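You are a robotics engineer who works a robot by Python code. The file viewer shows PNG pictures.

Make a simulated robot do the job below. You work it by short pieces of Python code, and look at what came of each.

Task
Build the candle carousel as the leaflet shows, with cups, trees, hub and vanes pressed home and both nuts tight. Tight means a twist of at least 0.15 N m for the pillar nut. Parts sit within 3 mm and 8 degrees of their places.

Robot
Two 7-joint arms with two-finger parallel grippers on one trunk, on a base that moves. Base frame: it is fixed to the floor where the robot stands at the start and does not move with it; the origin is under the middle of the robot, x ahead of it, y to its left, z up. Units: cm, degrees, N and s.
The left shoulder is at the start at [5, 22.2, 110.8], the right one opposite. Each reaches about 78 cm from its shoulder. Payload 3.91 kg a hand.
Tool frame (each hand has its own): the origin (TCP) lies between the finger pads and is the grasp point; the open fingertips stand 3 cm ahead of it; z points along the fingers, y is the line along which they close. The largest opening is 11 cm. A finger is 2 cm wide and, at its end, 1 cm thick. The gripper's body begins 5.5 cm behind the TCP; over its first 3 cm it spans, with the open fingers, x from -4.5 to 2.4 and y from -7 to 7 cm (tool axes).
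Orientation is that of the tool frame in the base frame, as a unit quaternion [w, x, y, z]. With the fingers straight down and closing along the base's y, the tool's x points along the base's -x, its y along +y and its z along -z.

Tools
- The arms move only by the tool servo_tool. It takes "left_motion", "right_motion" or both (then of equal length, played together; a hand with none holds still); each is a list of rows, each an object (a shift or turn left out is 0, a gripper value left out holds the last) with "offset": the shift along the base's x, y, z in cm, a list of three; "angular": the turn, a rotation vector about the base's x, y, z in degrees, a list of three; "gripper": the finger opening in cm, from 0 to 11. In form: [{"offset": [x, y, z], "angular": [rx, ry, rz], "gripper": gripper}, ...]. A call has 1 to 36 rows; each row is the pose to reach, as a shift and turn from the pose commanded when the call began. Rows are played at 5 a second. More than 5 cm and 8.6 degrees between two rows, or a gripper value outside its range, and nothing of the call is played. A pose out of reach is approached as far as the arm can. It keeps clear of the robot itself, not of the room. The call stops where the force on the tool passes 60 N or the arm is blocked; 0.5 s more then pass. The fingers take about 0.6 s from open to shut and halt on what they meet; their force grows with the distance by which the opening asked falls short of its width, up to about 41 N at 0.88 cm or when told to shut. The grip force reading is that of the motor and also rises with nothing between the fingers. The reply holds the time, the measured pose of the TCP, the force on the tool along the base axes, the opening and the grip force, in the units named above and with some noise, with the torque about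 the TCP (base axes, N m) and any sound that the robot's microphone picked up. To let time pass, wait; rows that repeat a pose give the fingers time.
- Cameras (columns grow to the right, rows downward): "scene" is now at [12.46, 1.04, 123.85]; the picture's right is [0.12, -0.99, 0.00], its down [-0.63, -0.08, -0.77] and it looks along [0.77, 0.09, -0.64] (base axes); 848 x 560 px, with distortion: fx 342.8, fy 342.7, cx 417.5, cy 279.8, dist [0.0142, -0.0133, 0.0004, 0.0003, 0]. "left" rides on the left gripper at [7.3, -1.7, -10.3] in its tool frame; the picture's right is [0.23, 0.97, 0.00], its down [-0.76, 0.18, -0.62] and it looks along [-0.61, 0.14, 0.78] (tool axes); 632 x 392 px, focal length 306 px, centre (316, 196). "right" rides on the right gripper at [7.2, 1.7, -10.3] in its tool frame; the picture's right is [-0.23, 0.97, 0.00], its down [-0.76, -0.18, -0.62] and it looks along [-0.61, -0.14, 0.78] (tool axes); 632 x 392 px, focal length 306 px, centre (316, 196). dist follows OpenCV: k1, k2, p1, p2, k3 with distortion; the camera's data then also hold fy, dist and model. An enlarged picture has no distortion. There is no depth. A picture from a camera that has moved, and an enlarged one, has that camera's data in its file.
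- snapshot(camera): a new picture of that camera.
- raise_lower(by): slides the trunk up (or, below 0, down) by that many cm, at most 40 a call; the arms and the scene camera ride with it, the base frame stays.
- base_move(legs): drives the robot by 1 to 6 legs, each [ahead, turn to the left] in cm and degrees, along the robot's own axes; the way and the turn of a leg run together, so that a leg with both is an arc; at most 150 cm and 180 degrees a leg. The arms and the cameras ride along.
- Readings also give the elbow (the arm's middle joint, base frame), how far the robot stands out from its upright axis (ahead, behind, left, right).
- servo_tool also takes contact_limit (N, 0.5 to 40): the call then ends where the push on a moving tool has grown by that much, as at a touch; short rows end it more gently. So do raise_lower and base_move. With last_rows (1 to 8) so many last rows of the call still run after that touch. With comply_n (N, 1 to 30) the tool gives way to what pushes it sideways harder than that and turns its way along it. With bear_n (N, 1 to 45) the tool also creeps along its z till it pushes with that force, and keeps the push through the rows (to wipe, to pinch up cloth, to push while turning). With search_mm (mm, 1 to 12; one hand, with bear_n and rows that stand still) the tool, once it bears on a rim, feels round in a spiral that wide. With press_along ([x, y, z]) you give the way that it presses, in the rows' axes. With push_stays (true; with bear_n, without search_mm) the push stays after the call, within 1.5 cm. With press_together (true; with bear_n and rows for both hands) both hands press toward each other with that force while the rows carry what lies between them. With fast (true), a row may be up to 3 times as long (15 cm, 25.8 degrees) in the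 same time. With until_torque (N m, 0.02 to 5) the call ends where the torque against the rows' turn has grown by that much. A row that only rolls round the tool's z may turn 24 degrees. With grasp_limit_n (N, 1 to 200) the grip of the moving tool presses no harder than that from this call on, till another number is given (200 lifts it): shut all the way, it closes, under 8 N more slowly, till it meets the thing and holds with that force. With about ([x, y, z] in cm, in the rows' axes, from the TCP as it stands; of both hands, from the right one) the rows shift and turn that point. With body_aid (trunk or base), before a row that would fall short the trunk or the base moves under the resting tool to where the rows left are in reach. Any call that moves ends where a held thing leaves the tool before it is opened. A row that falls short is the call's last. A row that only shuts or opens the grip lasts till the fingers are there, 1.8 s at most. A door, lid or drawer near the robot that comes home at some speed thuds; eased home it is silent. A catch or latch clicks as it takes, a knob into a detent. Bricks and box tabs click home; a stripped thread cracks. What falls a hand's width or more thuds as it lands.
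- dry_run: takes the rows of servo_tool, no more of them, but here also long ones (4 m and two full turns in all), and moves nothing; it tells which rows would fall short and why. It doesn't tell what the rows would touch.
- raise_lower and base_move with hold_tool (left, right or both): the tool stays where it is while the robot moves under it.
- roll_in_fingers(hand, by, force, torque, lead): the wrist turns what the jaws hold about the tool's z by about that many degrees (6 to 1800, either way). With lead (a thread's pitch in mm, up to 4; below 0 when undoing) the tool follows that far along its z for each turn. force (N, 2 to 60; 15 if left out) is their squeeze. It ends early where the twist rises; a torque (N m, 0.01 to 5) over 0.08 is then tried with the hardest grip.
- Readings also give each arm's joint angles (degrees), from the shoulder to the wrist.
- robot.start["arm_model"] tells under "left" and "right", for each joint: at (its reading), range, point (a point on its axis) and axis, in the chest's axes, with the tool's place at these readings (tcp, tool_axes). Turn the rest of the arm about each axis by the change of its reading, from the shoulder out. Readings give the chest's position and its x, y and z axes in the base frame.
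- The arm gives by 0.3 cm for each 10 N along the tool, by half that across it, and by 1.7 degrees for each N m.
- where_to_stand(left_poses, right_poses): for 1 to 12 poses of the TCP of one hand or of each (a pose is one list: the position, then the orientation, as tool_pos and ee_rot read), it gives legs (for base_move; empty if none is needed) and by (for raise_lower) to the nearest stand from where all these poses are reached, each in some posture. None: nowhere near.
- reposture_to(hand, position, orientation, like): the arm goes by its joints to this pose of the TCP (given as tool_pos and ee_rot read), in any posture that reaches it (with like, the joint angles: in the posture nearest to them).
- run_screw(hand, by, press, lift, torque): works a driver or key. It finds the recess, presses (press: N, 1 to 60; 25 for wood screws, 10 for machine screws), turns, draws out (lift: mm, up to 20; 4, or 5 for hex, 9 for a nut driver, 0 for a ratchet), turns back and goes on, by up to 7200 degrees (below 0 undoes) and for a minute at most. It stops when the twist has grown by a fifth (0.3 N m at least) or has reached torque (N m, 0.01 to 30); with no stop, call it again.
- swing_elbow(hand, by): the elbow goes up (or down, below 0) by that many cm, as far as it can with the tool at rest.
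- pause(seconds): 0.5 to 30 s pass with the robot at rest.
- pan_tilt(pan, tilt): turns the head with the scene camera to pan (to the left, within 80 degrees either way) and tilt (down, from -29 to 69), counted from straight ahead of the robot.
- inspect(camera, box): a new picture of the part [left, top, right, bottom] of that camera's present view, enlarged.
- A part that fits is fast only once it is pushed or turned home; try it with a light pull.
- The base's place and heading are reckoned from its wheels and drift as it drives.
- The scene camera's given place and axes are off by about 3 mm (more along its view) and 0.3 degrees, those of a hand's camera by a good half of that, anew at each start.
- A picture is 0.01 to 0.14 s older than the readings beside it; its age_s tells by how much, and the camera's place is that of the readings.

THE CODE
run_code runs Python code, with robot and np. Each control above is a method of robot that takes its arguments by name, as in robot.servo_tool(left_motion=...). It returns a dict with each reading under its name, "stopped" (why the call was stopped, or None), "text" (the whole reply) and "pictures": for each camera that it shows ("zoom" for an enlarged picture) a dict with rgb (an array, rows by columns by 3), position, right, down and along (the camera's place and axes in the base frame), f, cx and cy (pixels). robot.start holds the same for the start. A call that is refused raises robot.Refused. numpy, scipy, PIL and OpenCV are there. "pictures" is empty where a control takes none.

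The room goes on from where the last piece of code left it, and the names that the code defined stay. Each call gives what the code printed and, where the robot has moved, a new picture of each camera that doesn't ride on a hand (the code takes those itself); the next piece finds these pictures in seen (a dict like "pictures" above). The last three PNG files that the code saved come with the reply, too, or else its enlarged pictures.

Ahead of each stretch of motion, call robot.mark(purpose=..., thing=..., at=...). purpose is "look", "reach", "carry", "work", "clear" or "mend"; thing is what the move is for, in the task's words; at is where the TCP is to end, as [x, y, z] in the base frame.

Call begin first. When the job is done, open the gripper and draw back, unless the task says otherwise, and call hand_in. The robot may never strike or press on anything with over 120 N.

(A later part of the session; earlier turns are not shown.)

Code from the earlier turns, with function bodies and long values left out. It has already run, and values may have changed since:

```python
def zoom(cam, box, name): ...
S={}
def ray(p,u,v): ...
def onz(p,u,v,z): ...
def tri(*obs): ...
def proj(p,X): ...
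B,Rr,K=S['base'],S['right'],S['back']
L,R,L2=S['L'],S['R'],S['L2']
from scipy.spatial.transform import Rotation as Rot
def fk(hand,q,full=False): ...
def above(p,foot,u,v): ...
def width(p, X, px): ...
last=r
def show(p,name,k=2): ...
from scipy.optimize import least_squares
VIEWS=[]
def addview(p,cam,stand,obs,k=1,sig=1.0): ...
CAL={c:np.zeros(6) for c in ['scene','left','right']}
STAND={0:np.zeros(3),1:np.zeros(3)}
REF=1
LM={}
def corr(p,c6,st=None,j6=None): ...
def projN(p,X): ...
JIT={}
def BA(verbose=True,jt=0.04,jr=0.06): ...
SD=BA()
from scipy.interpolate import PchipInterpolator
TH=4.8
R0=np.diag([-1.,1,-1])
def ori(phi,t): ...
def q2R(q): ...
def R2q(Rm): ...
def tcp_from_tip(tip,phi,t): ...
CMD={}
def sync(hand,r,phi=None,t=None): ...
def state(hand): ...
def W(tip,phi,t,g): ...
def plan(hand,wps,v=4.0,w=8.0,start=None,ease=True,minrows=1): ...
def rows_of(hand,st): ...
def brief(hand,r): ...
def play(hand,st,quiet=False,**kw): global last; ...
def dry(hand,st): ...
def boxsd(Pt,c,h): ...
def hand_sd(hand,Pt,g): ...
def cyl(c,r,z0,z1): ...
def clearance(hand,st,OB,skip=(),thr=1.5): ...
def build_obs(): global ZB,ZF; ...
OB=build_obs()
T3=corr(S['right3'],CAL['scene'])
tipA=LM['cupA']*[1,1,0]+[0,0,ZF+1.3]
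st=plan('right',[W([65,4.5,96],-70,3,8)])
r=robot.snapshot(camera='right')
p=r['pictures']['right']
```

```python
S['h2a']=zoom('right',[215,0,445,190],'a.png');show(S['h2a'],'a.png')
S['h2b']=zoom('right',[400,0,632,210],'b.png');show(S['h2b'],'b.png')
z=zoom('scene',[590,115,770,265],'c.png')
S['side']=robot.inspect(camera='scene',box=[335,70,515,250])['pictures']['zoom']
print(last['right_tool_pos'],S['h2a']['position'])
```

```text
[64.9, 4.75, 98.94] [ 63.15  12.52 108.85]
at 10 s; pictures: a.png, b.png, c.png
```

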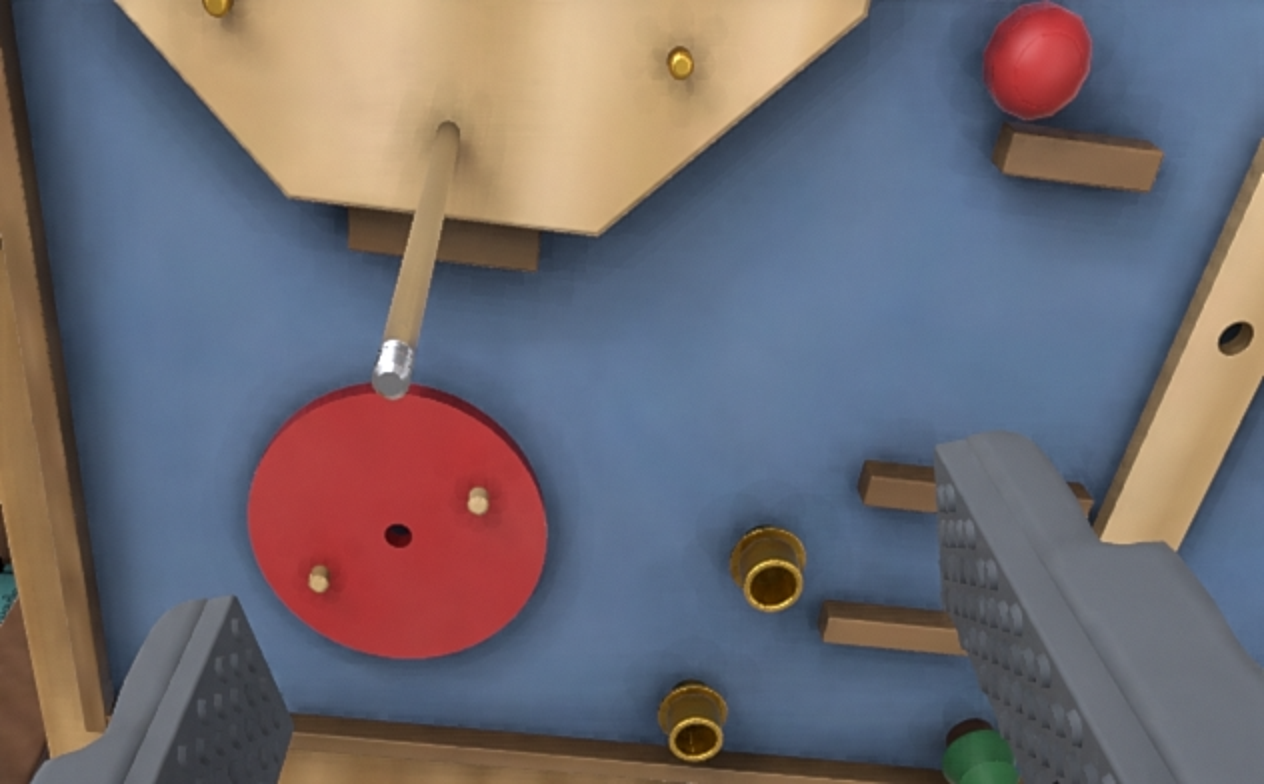

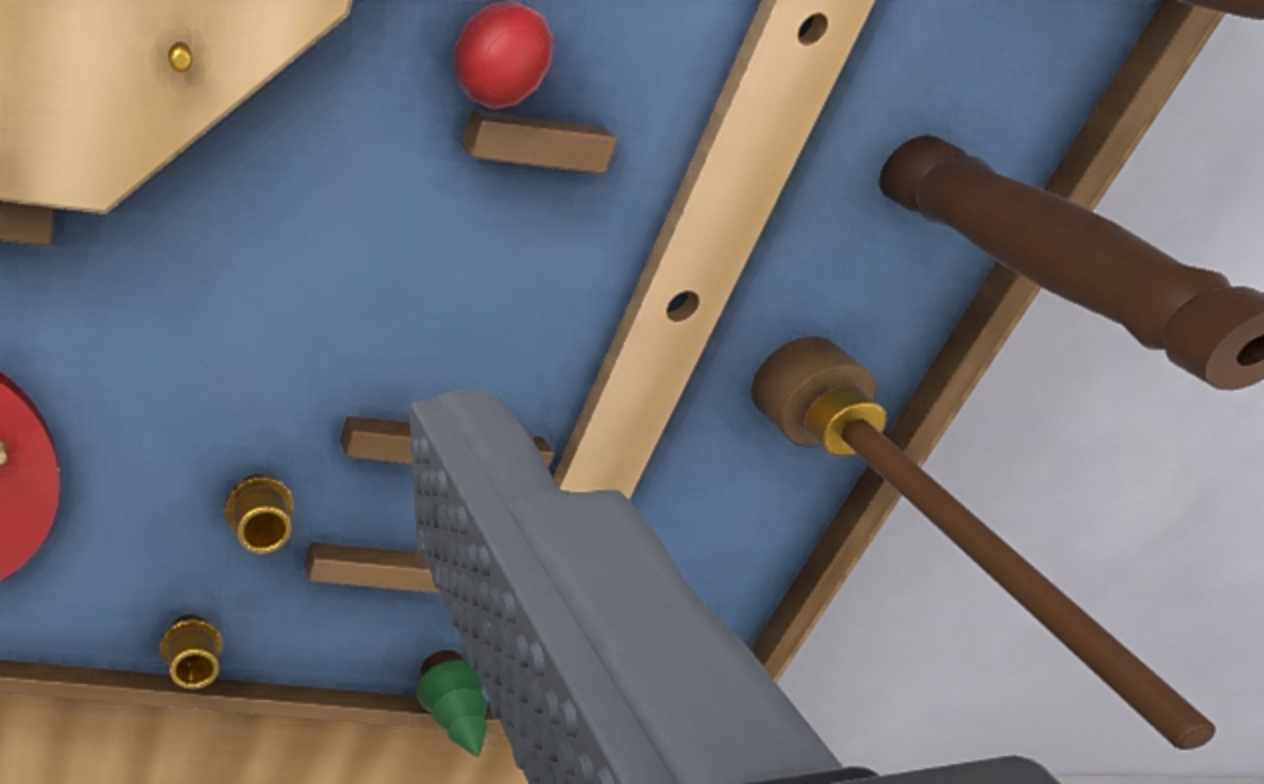

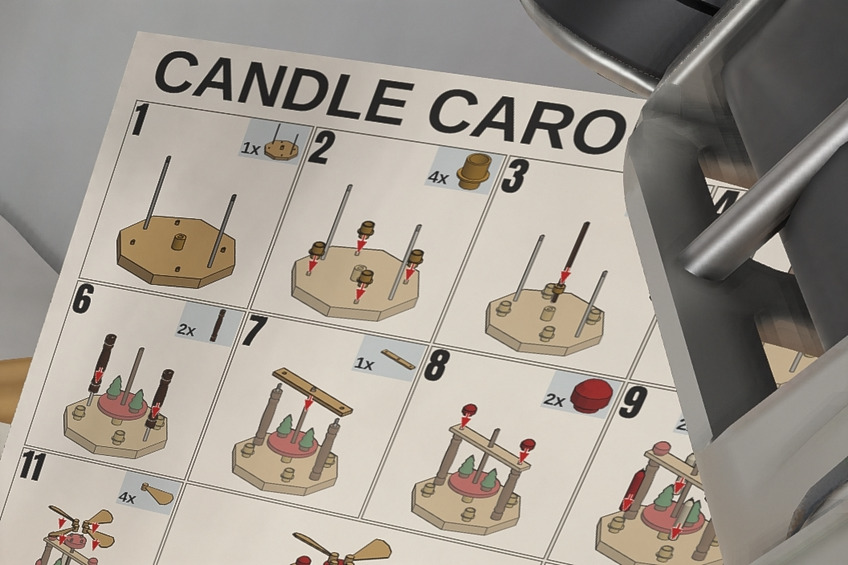

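```python
addview(S['h2a'],'right',1,dict(pFR=(680.5,66),rodR=(390,384),plH=(398.5,535.5),plP1=(479,504.5),plP2=(318.5,582),cupA=(773,585),cupB=(696,739),nut1=(1037.5,60),bC=(1235.5,338)),k=2)
addview(S['h2b'],'right',1,dict(bL=(812.5,28),bC=(682.5,305.5),tree2=(477,757),sp=(1194,736),cupA=(264.5,529.5),cupB=(194,669)),k=2)
SD=BA(False);print(CAL,STAND)
for n in ['cupA','pFR','bear','rodR','rodL','plH']: print(n,LM[n],SD[n])
OB=build_obs();print(ZB,ZF)
tipA=LM['cupA']*[1,1,0]+[0,0,ZF+1.3]
st=plan('right',[W([71,-3.5,88],-130,6,5.5),W(tipA+[0,0,3.5],-160,8,4.0)])
print(clearance('right',st,OB))
r=play('right',st)
S['h3']=robot.snapshot(camera='right')['pictures']['right'];show(S['h3'],'right.png')
```

```text
{'scene': array([-0.  ,  0.44, -0.35, -0.29, -0.01,  0.02]), 'left': array([-0.04,  0.09, -0.03, -0.07,  0.01,  0.23]), 'right': array([-0.16,  0.02,  0.1 , -0.11,  0.09, -0.11])} {0: array([ 0.17,  0.13, -0.22]), 1: array([0., 0., 0.])}
cupA [73.68 -6.54 75.16] [0.1  0.1  0.23]
pFR [67.23  6.52 75.26] [0.08 0.06 0.23]
bear [61.42 11.39 76.89] [0.08 0.06 0.22]
rodR [62.09  3.86 89.48] [0.06 0.05 0.18]
rodL [60.82 18.92 89.45] [0.08 0.07 0.18]
plH [62.13 -8.09 73.46] [0.07 0.09 0.23]
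74.53124099616853 72.73124099616854
{}
t 13.3 stopped None | pos [73.91, -6.44, 80.46] F [0.0, 0.1, -0.3] T [0.02, 0.0, 0.03] open 3.96 gf 0.1 q [83.1, 59.5, -102.2, 79.3, -87.3, 78.9, 19.9] chest [16.13, 10.0, 110.85]
  >> ["right joints allow a turn about the tool's z of: [150.0, -190.0]"]
  cmd-meas [0.15 0.07 0.04] [-0.19  0.33  0.04]
at 13 s; pictures: scene, right.png
```

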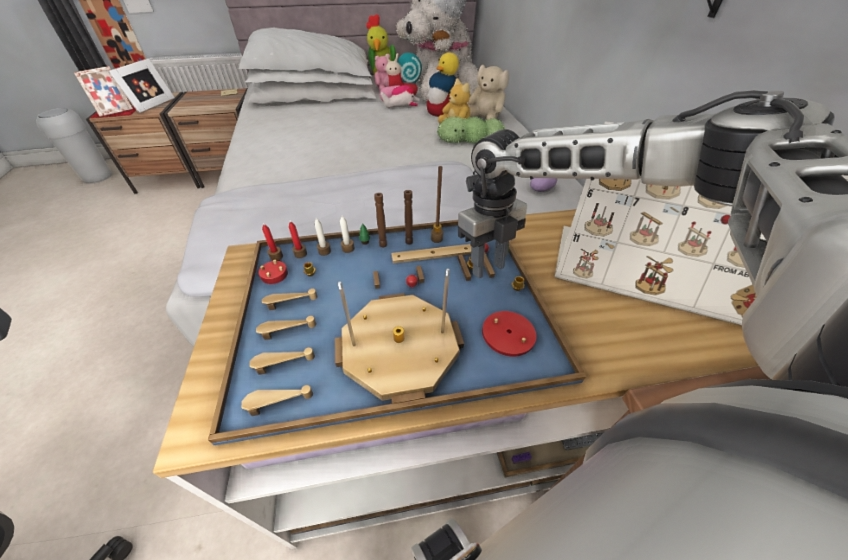

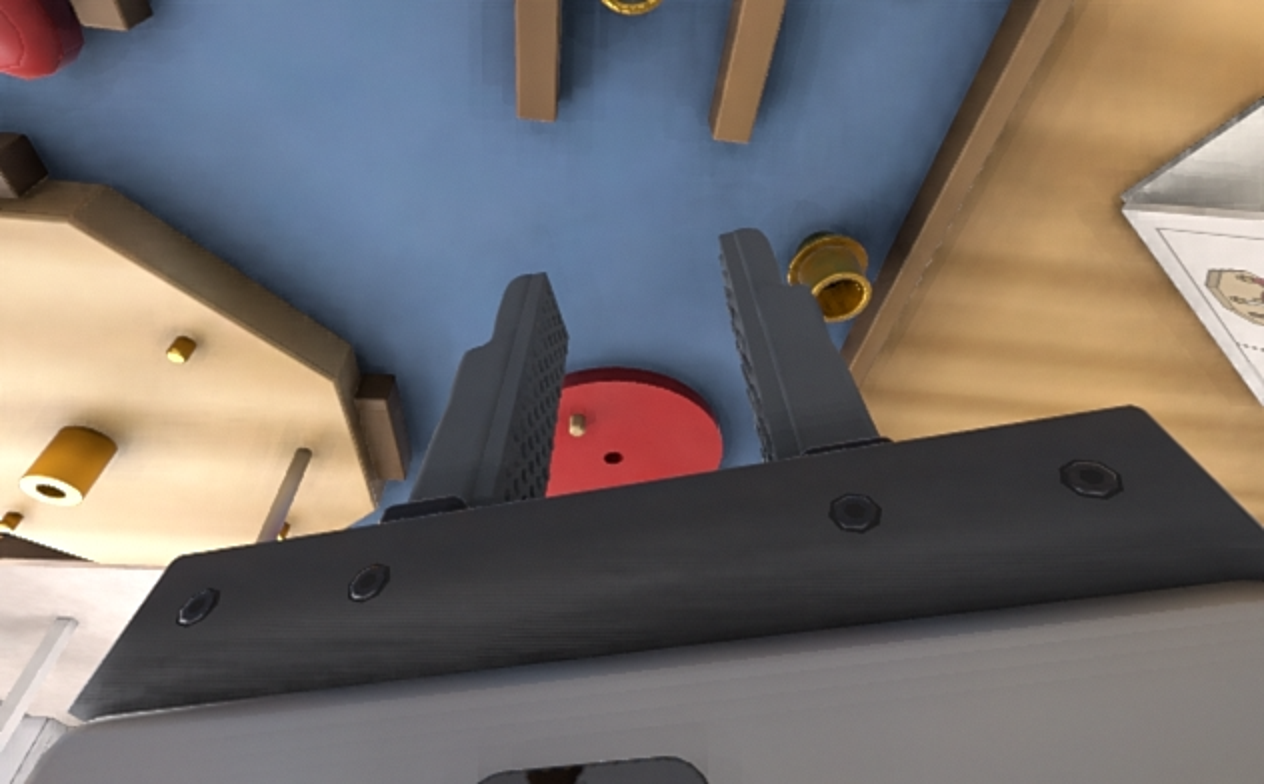

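```python
q=corr(S['h3'],CAL['right'])
for n in ['cupA','cupB','plH','bear','pFR','nut1','cupBR']: print(n,projN(q,LM[n])*2)
print(q['position'],onz(q,315,0,75.1))
S['t1']=zoom('scene',[425,205,565,310],'a.png')
S['t2']=zoom('right',[240,0,400,100],'b.png')
```

```text
cupA [644.34 233.64]
cupB [846.35 289.16]
plH [618.46 451.85]
bear [ 56.89 483.9 ]
pFR [184.02 346.62]
nut1 [16.41  2.79]
cupBR [ 1442.92 -1655.78]
[82.34 -3.95 89.7 ] [78.95 -5.05 75.1 ]
at 13 s; pictures: a.png, b.png
```

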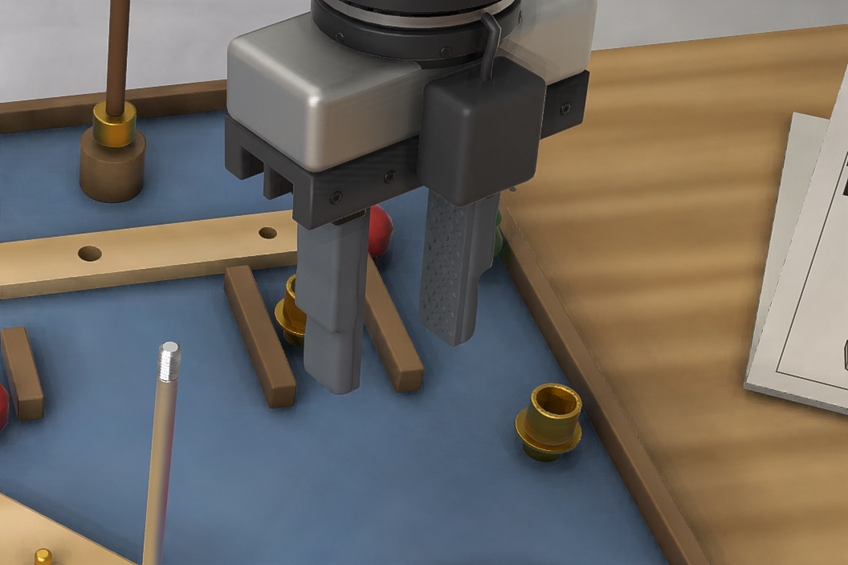

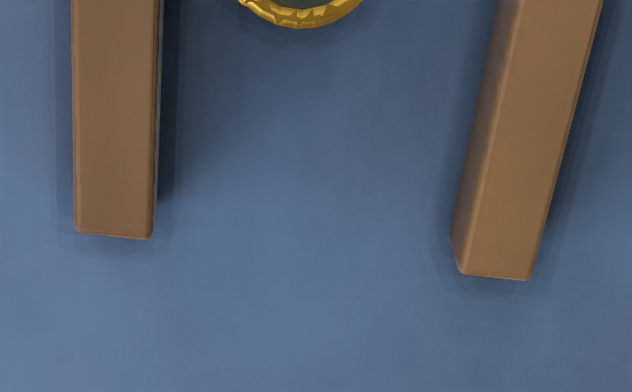

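```python
S['h3a']=zoom('right',[0,140,200,280],'a.png');show(S['h3a'],'a.png')
S['h3b']=zoom('right',[230,100,450,250],'b.png');show(S['h3b'],'b.png')
q=corr(S['t2'],CAL['right'])
pts=np.array([onz(q,u,v,LM['cupB'][2]) for u,v in [(239,1),(265,19),(301,28),(335,20),(361,1)]])
s=least_squares(lambda c:np.hypot(*(pts[:,:2]-c).T)-0.9,[80,-5]);print(s.x,s.fun)
```

```text
[79.59 -4.97] [ 0.01 -0.01 -0.01 -0.    0.01]
at 13 s; pictures: a.png, b.png
```

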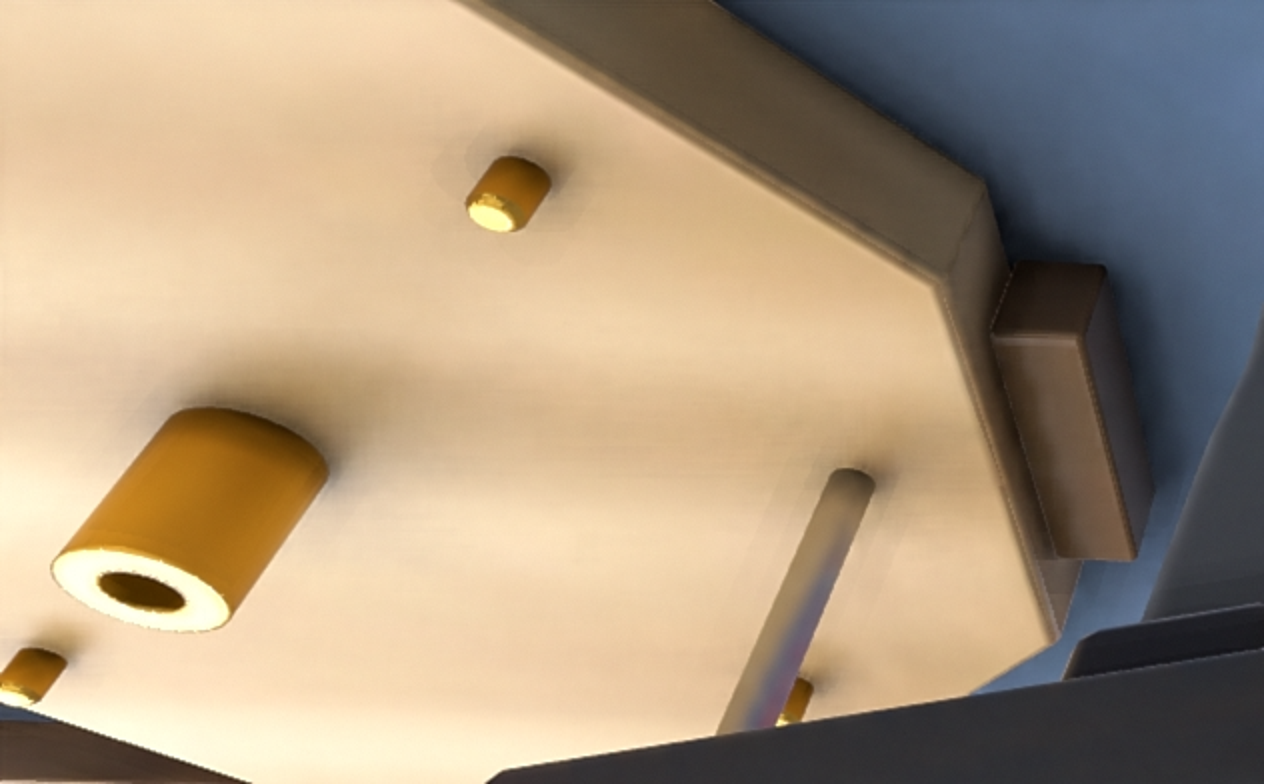

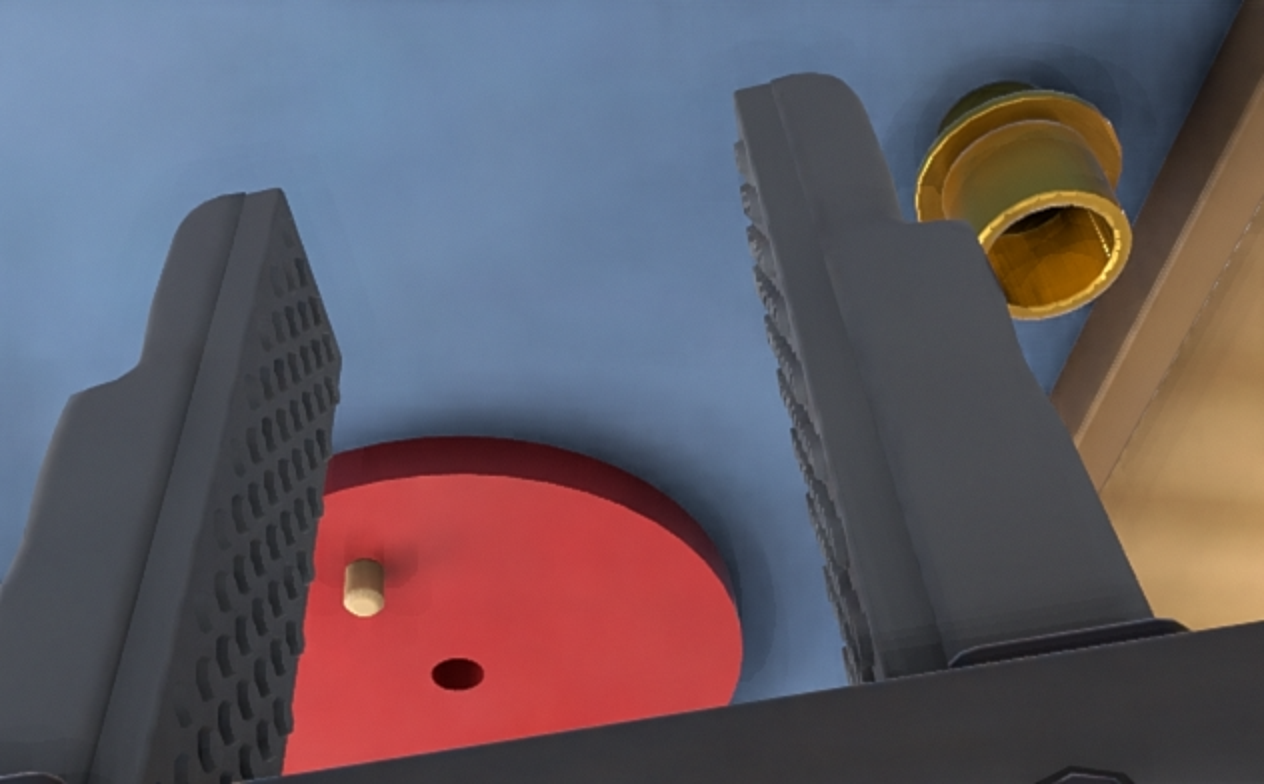

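```python
addview(S['h3a'],'right',1,dict(pFR=(492,217),bear=(141,591),pNL=(15,698)),k=2)
addview(S['h3b'],'right',1,dict(plP1=(363,607),plH=(457.5,674),cupB=(1054,256)),k=2)
SD=BA(True)
for n in ['cupB','pFR','pFL','pNL','pNR','bear','rodR','rodL','plH','plP1']: print(n,LM[n],SD[n])
def cam(p,name='right',jit=True):
    key=(name,tuple(np.round(p['position'],2)))
    return corr(p,CAL[name],None,JIT.get(key) if jit else None)
q=cam(S['h3b'],jit=False);Rm=q2R(last['right_ee_rot']);P=np.array(last['right_tool_pos'])
print('cam in tool',(q['position']-P)@Rm,(S['h3b']['position']-P)@Rm)
for u,v in [(280,187),(342,358),(735,92)]:
    o,d=ray(q,u/2,v/2);o=(o-P)@Rm;d=d@Rm;print(o+d*(3-o[2])/d[2])
q=cam(S['h3a']);print('corner',onz(q,935/2,288/2,LM['pFR'][2]-.7))
c=onz(q,935/2,288/2,LM['pFR'][2]-.7);print(above(q,c,983/2,181/2))
print('peg foot',above(q,LM['pFR'],522/2,177/2),'bear foot',above(q,LM['bear'],247/2,450/2),'rod foot',above(q,LM['rodR'],852/2,482/2))
Pq,Rq=fk('right',last['right_joint angles']);CA=np.array(last['chest axes']).T;print('fk',CA@Pq+last['chest position'],P,CMD['right']['P'])
```

```text
0 scene rms 0.34 [] jit [-0.02 -0.04 -0.   -0.01  0.01  0.05]
1 scene rms 0.59 [] jit [-0.02 -0.04 -0.   -0.01  0.01  0.05]
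2 scene rms 0.35 [] jit [-0.02 -0.04 -0.   -0.01  0.01  0.05]
3 left rms 0.46 [] jit [ 0.   -0.01  0.    0.01 -0.01 -0.02]
4 left rms 0.37 [] jit [ 0.   -0.01  0.    0.01 -0.01 -0.02]
5 right rms 0.45 [] jit [ 0.    0.02  0.01  0.06 -0.02 -0.01]
6 scene rms 0.27 [] jit [-0.01 -0.02 -0.   -0.02  0.03 -0.  ]
7 scene rms 0.42 [] jit [ 0.02  0.06 -0.01  0.03 -0.   -0.03]
8 scene rms 0.33 [] jit [ 0.02  0.06 -0.01  0.03 -0.   -0.03]
9 scene rms 0.18 [] jit [ 0.02  0.06 -0.01  0.03 -0.   -0.03]
10 scene rms 0.35 [] jit [ 0.02  0.06 -0.01  0.03 -0.   -0.03]
11 right rms 0.38 [] jit [ 0.03 -0.01 -0.01 -0.05 -0.02  0.08]
12 right rms 0.38 [] jit [ 0.03 -0.01 -0.01 -0.05 -0.02  0.08]
13 right rms 0.26 [] jit [ 0.03 -0.01 -0.01 -0.05 -0.02  0.08]
14 right rms 0.30 [] jit [-0.04  0.01  0.03 -0.01  0.02 -0.02]
15 right rms 0.24 [] jit [-0.04  0.01  0.03 -0.01  0.02 -0.02]
16 right rms 0.32 [] jit [ 0.   -0.01 -0.03 -0.01 -0.01 -0.02]
17 right rms 0.47 [] jit [ 0.   -0.01 -0.03 -0.01 -0.01 -0.02]
{'scene': array([ 0.06,  0.34, -0.22, -0.24, -0.07,  0.01]), 'left': array([-0.15,  0.08, -0.05, -0.09, -0.03,  0.19]), 'right': array([-0.2 ,  0.05,  0.05, -0.12,  0.17, -0.14])} {0: array([ 0.35,  0.21, -0.16]), 1: array([0., 0., 0.])}
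cal sd [[0.11 0.12 0.12 0.11 0.11 0.11]
 [0.14 0.14 0.14 0.14 0.14 0.14]
 [0.05 0.1  0.11 0.07 0.09 0.1 ]]
cupB [ 72.87 -12.64  75.48] [0.05 0.05 0.16]
pFR [67.12  6.6  75.68] [0.04 0.04 0.15]
pFL [66.25 17.15 75.6 ] [0.08 0.05 0.17]
pNL [55.65 16.21 75.68] [0.05 0.05 0.15]
pNR [56.59  5.67 75.65] [0.05 0.04 0.16]
bear [61.41 11.42 77.21] [0.05 0.04 0.15]
rodR [62.04  3.94 89.74] [0.04 0.03 0.14]
rodL [60.75 18.87 89.73] [0.06 0.05 0.15]
plH [62.12 -7.9  73.83] [0.04 0.04 0.16]
plP1 [64.32 -6.04 74.48] [0.04 0.04 0.16]
cam in tool [  7.41   1.23 -10.37] [  7.43   1.44 -10.38]
[ 1.04 -2.38  3.  ]
[-0.91 -2.36  3.  ]
[1.03 1.85 3.  ]
corner [66.04  2.41 74.98]
[66.03  2.39 73.04]
peg foot [67.12  6.59 75.02] bear foot [61.41 11.42 75.  ] rod foot [62.05  3.96 75.03]
fk [73.88 -6.33 80.46] [73.91 -6.44 80.46] [74.06 -6.37 80.5 ]
at 13 s; pictures: none, as the robot has not moved
```

```python
def fitring(q,pts,k=2,c=None,r=None,z=None,c0=None,r0=1,z0=75):
    free=[];x0=[]
    if c is None: x0+=list(c0[:2])
    if r is None: x0+=[r0]
    if z is None: x0+=[z0]
    def un(x):
        i=0
        if c is None: cc=x[:2];i=2
        else: cc=np.array(c[:2])
        if r is None: rr=x[i];i+=1
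        else: rr=r
        return cc,rr,(x[i] if z is None else z)
    def f(x):
        cc,rr,zz=un(x);return np.array([np.hypot(*(onz(q,u/k,v/k,zz)[:2]-cc))-rr for u,v in pts])
    s=least_squares(f,x0);cc,rr,zz=un(s.x);return cc,round(float(rr),3),round(float(zz),3),np.round(s.fun,2)
q=cam(S['h3b'])
print('flange',fitring(q,[(917,200),(925,165),(960,118),(1000,97),(1040,90),(1090,104),(1119,140),(1121,170)],c=LM['cupB'],z0=74))
print('tube foot',fitring(q,[(943,190),(960,152),(1000,125),(1040,121),(1080,138)],c=LM['cupB'],z0=74))
print('rim',fitring(q,[(980,240),(1010,207),(1060,191),(1110,201),(1131,235),(1115,280),(1075,310),(1030,320)],c=LM['cupB'],z0=75.4))
print('foot',fitring(q,[(940,128),(960,100),(1000,82),(1030,85)],c=LM['cupB'],z=73.06))
q=cam(S['t2']);cA=fitring(q,[(239,1),(265,19),(301,28),(335,20),(361,1)],k=1,r=0.9,z=LM['cupB'][2],c0=[80,-5]);print(cA)
MOUNT={'right':np.array([7.37,1.70,-10.32])};MS={'right':[],'left':[]}
RM={'right':q2R([0.0, 0.0, 1.0, 0.0]).T@np.array([P_[k] for P_ in [S['R']] for k in ('right','down','along')]).T}
print(RM['right'].T)
def tool(hand):
    p=robot.snapshot(camera=hand)['pictures'][hand]
    return tool_of(hand,p)+(p,)
def tool_of(hand,p):
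    Rc=np.array([p['right'],p['down'],p['along']]).T;U,_,Vt=np.linalg.svd(Rc@RM[hand].T);Rt=U@Vt
    return np.array(p['position'])-Rt@MOUNT[hand],Rt
for p,qq in [(S['h1a'],[0.0,-0.217,0.976,0.0]),(S['h3'],last['right_ee_rot'])]:
    Pt,Rt=tool_of('right',p);print(Pt,Rot.from_matrix(Rt@q2R(qq).T).as_rotvec(degrees=True))
print(Rot.from_matrix(Rt@CMD['right']['R'].T).as_rotvec(degrees=True))
```

```text
flange (array([ 72.87, -12.64]), 1.186, 73.96, array([ 0.02, -0.01,  0.02,  0.01, -0.  , -0.04, -0.02,  0.02]))
tube foot (array([ 72.87, -12.64]), 0.841, 73.985, array([ 0.06,  0.04,  0.  , -0.05, -0.04]))
rim (array([ 72.87, -12.64]), 0.896, 75.481, array([ 0.01,  0.04, -0.01, -0.04, -0.05, -0.02,  0.02,  0.04]))
foot (array([ 72.87, -12.64]), 0.756, 73.06, array([ 0.02,  0.02, -0.  , -0.04]))
(array([79.69, -4.93]), 0.9, 75.483, array([ 0.01, -0.01, -0.  ,  0.  ,  0.  ]))
[[-0.23  0.97  0.  ]
 [-0.76 -0.18 -0.62]
 [-0.61 -0.14  0.78]]
[ 56.39  14.39 107.72] [-0.    0.02 -0.02]
[73.85 -6.18 80.52] [-0.06  0.07 -0.03]
[ 0.13 -0.26 -0.07]
at 13 s; pictures: none, as the robot has not moved
```

```python
LMcupA_old=LM['cupA'].copy()
def zbuild():
    global ZB,ZF
    OB=build_obs();return OB
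_old=build_obs
def build_obs():
    global ZB,ZF
    OB=_old();ZB+=0.04;ZF=ZB-1.95;return OB
OB=build_obs()
cA=np.array([79.69,-4.93])
OB['cupA']=np.vstack([cyl(cA,.9,ZF,ZF+2.4),cyl(cA,1.2,ZF+.7,ZF+.9)])
def line(a,b,r,z0,z1): return np.vstack([cyl(np.array(a)+(np.array(b)-a)*k,r,z0,z1) for k in np.linspace(0,1,9)])
OB['rest1']=line([82.4,-2.9],[76,-3.4],.5,ZF,ZF+1);OB['rest2']=line([82.7,-7.85],[76.4,-8.3],.5,ZF,ZF+1);OB['rest3']=line([79.6,6.5],[76.2,6.3],.5,ZF,ZF+1)
print(ZB,ZF)
def tipnow(hand):
    Pt,Rt,p=tool(hand);return Pt+3*Rt[:,2],Rt,p
def bias(hand):
    tp,Rt,p=tipnow(hand);return tp-state(hand)[:3]
b=bias('right');print(b)
tipA=np.array([*cA,ZF+1.32])
robot.mark(purpose="reach",thing="first candle cup",at=tcp_from_tip(tipA,-180,8).tolist())
st=plan('right',[W(tipA-b+[-0.4,-0.1,2.4],-178,8,3.4),W(tipA-b,-180,8,3.2)],v=3)
print(len(st),clearance('right',st,OB))
r=play('right',st)
tp,Rt,p=tipnow('right');print('tip',tp,'err',tp-tipA,'bias',tp-state('right')[:3])
S['g']=zoom('right',[245,70,405,200],'a.png');show(S['g'],'a.png')
```

```text
74.99057688676422 73.04057688676421
[-0.2   0.2   0.02]
5 {('rest2', 'finger'): (0.17, 4.0), ('rest1', 'finger'): (0.19, 4.0), ('cupA', 'finger'): (0.45, 4.0)}
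t 14.8 stopped None | pos [80.28, -5.06, 77.4] F [0.1, -1.0, -0.3] T [-0.01, 0.01, -0.01] open 3.2 gf 0.2 q [77.5, 45.3, -99.4, 50.0, -81.4, 77.6, 23.8] chest [16.14, 10.0, 110.85]
  >> ["right joints allow a turn about the tool's z of: [150.0, -190.0]"]
  cmd-meas [ 0.02 -0.03 -0.09] [-0.12  0.08 -0.13]
tip [79.52 -5.   74.38] err [-0.17 -0.07  0.02] bias [-0.36  0.13  0.04]
at 15 s; pictures: scene, a.png
```

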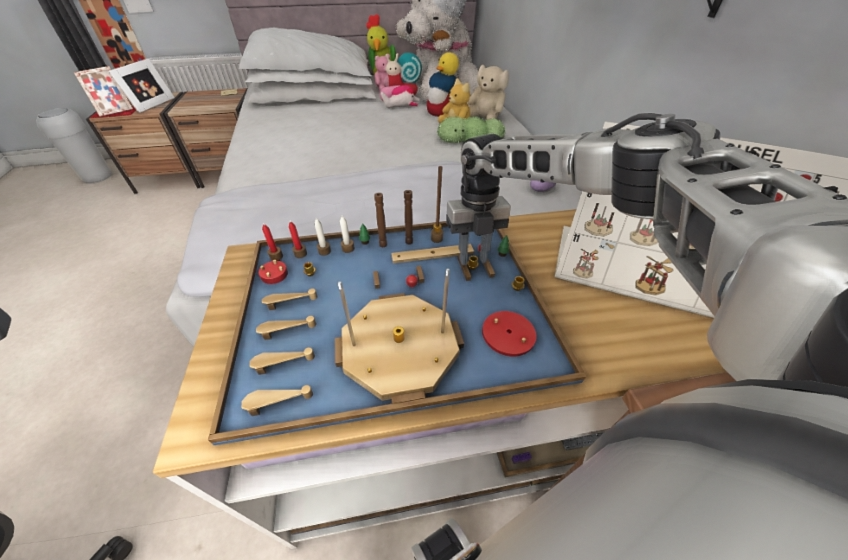

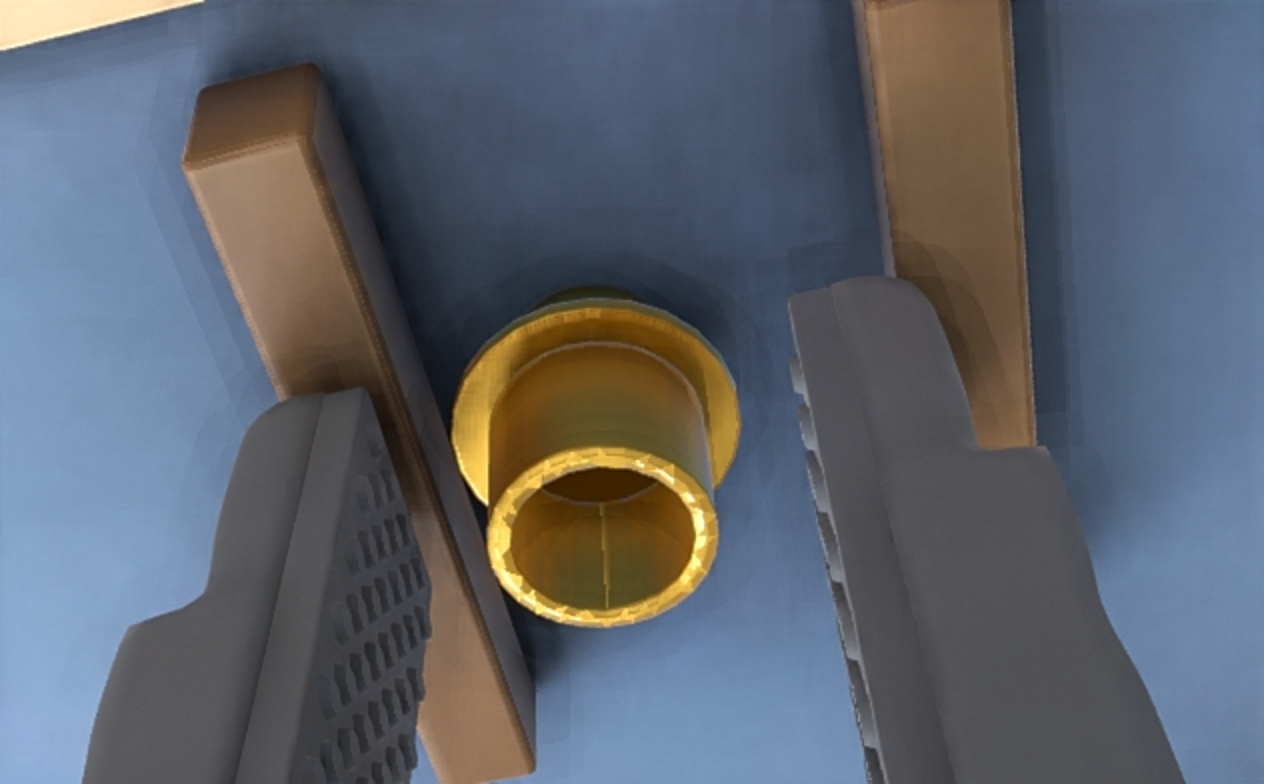

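```python
q=cam(S['g'])
c,rr,zz,e=fitring(q,[(487,540),(520,472),(603,447),(685,472),(719,535),(685,603),(603,628),(520,603)],z=75.48,c0=cA);print(c,rr,e)
def grip(hand,g,n=1,**kw):
    s=state(hand).copy();s[5]=g
    return play(hand,np.array([s]*n),**kw)
r=grip('right',0)
tp,Rt,p=tipnow('right');print('tip',tp)
S['g2']=zoom('right',[245,70,405,200],'a.png');show(S['g2'],'a.png')
```

```text
[79.54 -4.98] 0.907 [-0.01  0.02 -0.   -0.01 -0.01  0.02 -0.   -0.01]
t 15.3 stopped None | pos [80.29, -5.06, 77.39] F [-0.5, -0.2, 0.0] T [0.02, 0.0, -0.01] open 1.65 gf 41.2 q [77.5, 45.3, -99.4, 50.0, -81.4, 77.5, 23.8] chest [16.15, 10.0, 110.85]
  >> ["right joints allow a turn about the tool's z of: [150.0, -190.0]"]
  cmd-meas [ 0.01 -0.03 -0.08] [-0.12  0.08 -0.13]
tip [79.53 -5.   74.36]
at 15 s; pictures: scene, a.png
```

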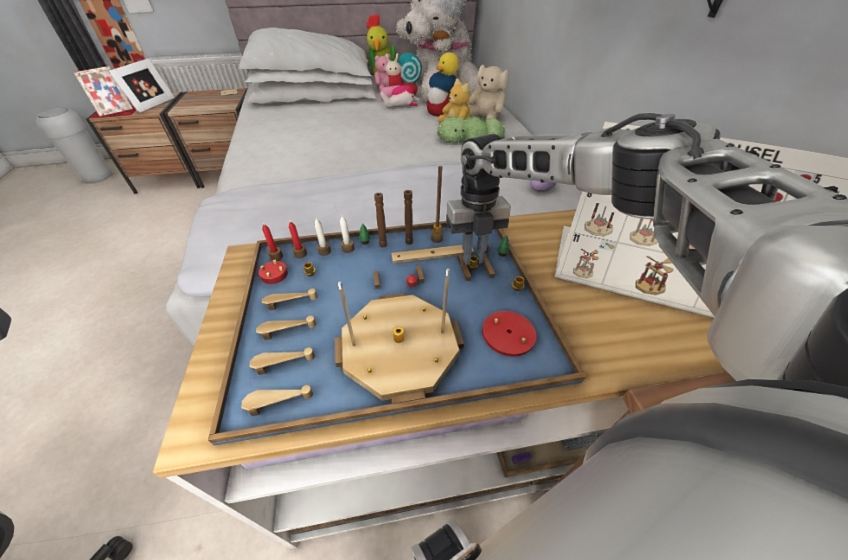

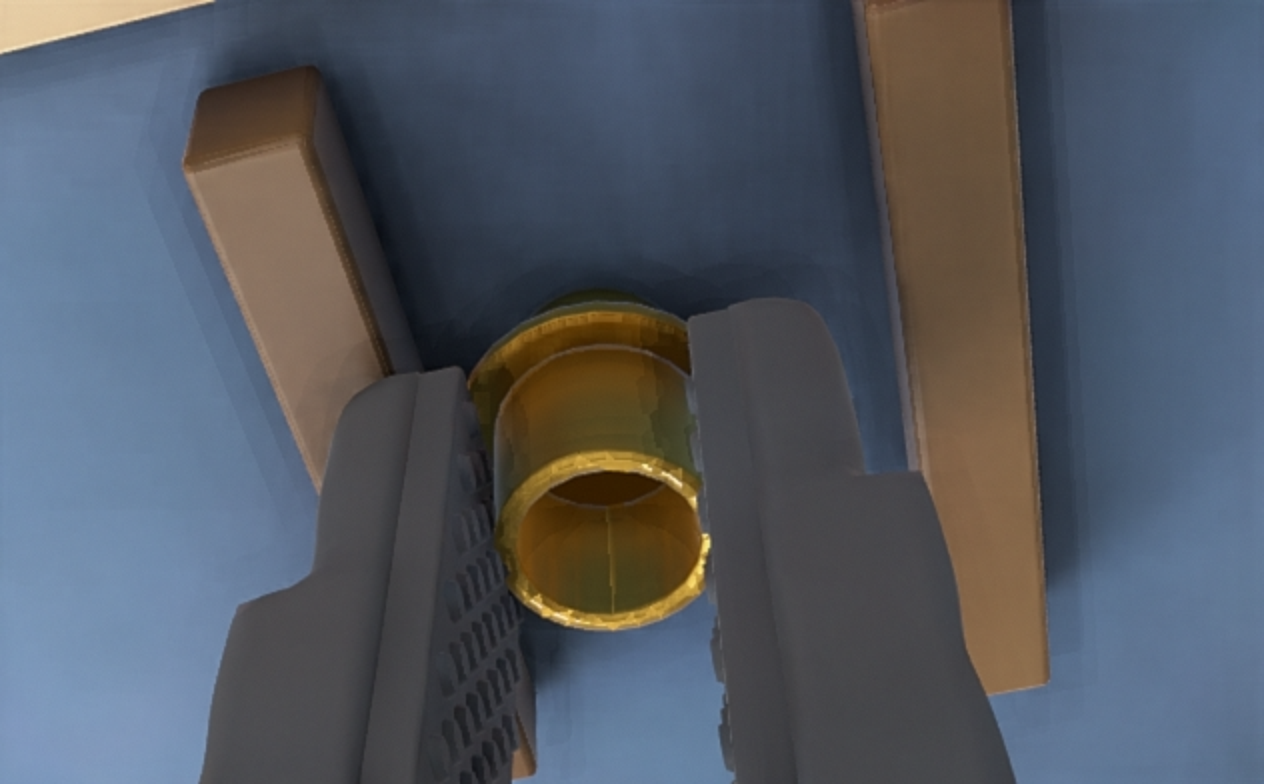

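```python
def hand_sd(hand,Pt,g):
    sy=1 if hand=='right' else -1
    out={}
    A=Pt.copy();A[:,1]=np.abs(A[:,1])
    out['finger']=np.minimum(boxsd(A,np.array([0,g/2+.5,1.5]),np.array([1,.5,1.5])),boxsd(A,np.array([0,g/2+.8,-2.2]),np.array([1.15,.8,3.3])))
    out['body']=np.minimum(boxsd(Pt,np.array([0,0,-8.2]),np.array([2.6,7,2.7])),boxsd(Pt,np.array([-3,0,-8.2]),np.array([1.5,2.0,2.7])))
    d=np.stack([np.hypot(Pt[:,0],Pt[:,1])-4.6,np.abs(Pt[:,2]+17)-7],-1);out['wrist']=np.linalg.norm(np.maximum(d,0),axis=-1)+np.minimum(d.max(-1),0)
    Rc=np.array([[-.23*sy,.97,0],[-.76,-.18*sy,-.62],[-.61,-.14*sy,.78]])
    out['cam']=boxsd((Pt-np.array([7.3,1.7*sy,-10.3]))@Rc.T,np.array([0,0,-1.5]),np.array([1.8,1.8,1.8]))
    return out
def clr(hand,st,skip=(),g=None,thr=1.5):
    s=np.array(st).copy()
    if g is not None: s[:,5]=np.maximum(s[:,5],g)
    return clearance(hand,s,OB,skip,thr)
LOG=[]
def logpose(hand):
    Pt,Rt,p=tool(hand);Pq,Rq=fk(hand,last[hand+'_joint angles']);CA=np.array(last['chest axes']).T
    LOG.append(dict(hand=hand,cmd=CMD[hand]['P'].copy(),R=CMD[hand]['R'].copy(),read=np.array(last[hand+'_tool_pos']),cam=Pt,Rc=Rt,fk=CA@Pq+last['chest position'],q=last[hand+'_joint angles']))
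    l=LOG[-1];print('vs cmd: read',l['read']-l['cmd'],'cam',l['cam']-l['cmd'],'fk',l['fk']-l['cmd'],'rot cam',Rot.from_matrix(Rt@l['R'].T).as_rotvec(degrees=True))
    return p
logpose('right')
q=cam(S['g2'],jit=False)
c,rr,zz,e=fitring(q,[(497,545),(528,477),(610,451),(688,476),(692,605),(610,631),(530,608)],z=75.48,c0=cA,r=0.9);print(c,e)
Pt,Rt=tool_of('right',S['g2'])
HELD=dict(top=(np.array([*c,75.48])-Pt)@Rt,bot=(np.array([*c,75.48-2.43])-Pt)@Rt);print(HELD)
def tip_for(point_tool,target,phi,t):
    Rm=ori(phi,t);return np.array(target)-Rm@point_tool+3*Rm[:,2]
s0=state('right')
hov=tip_for(HELD['bot'],LM['pFR']+[0,0,1.25],-170,8)+[0.15,-0.1,0]
robot.mark(purpose="carry",thing="first candle cup to the far right peg",at=tcp_from_tip(hov-[0,0,1.9],-170,8).tolist())
st=plan('right',[W(s0[:3]+[-0.3,0.3,3.0],-180,8,0),W([73,1.2,79.5],-175,8,0),W(hov,-170,8,0)],v=3.5)
print(len(st),clr('right',st,skip=['cupA'],g=1.8))
r=play('right',st)
p=logpose('right');show(p,'right.png')
S['g']=zoom('right',[230,50,430,250],'a.png');show(S['g'],'a.png')
```

```text
vs cmd: read [-0.01  0.03  0.08] cam [-0.36  0.13  0.02] fk [-0.11 -0.03  0.04] rot cam [ 0.06 -0.01  0.06]
[79.51 -5.03] [-0.02  0.02  0.01 -0.03  0.01 -0.   -0.  ]
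{'top': array([-0.17,  0.03,  1.9 ]), 'bot': array([0.16, 0.03, 4.3 ])}
7 {}
t 17.2 stopped None | pos [67.74, 6.76, 81.08] F [0.0, -0.4, -0.4] T [0.03, 0.01, 0.01] open 1.65 gf 40.9 q [83.1, 47.8, -101.0, 89.9, -88.1, 78.5, 51.9] chest [16.28, 9.94, 111.09]
  >> ["right joints allow a turn about the tool's z of: [120.0, -220.0]"]
  cmd-meas [-0.05 -0.12  0.13] [-0.35  0.09  0.07]
vs cmd: read [ 0.05  0.12 -0.13] cam [-0.07  0.   -0.05] fk [ 0.08 -0.08 -0.04] rot cam [ 0.22 -0.08 -0.03]
at 17 s; pictures: scene, right.png, a.png
```

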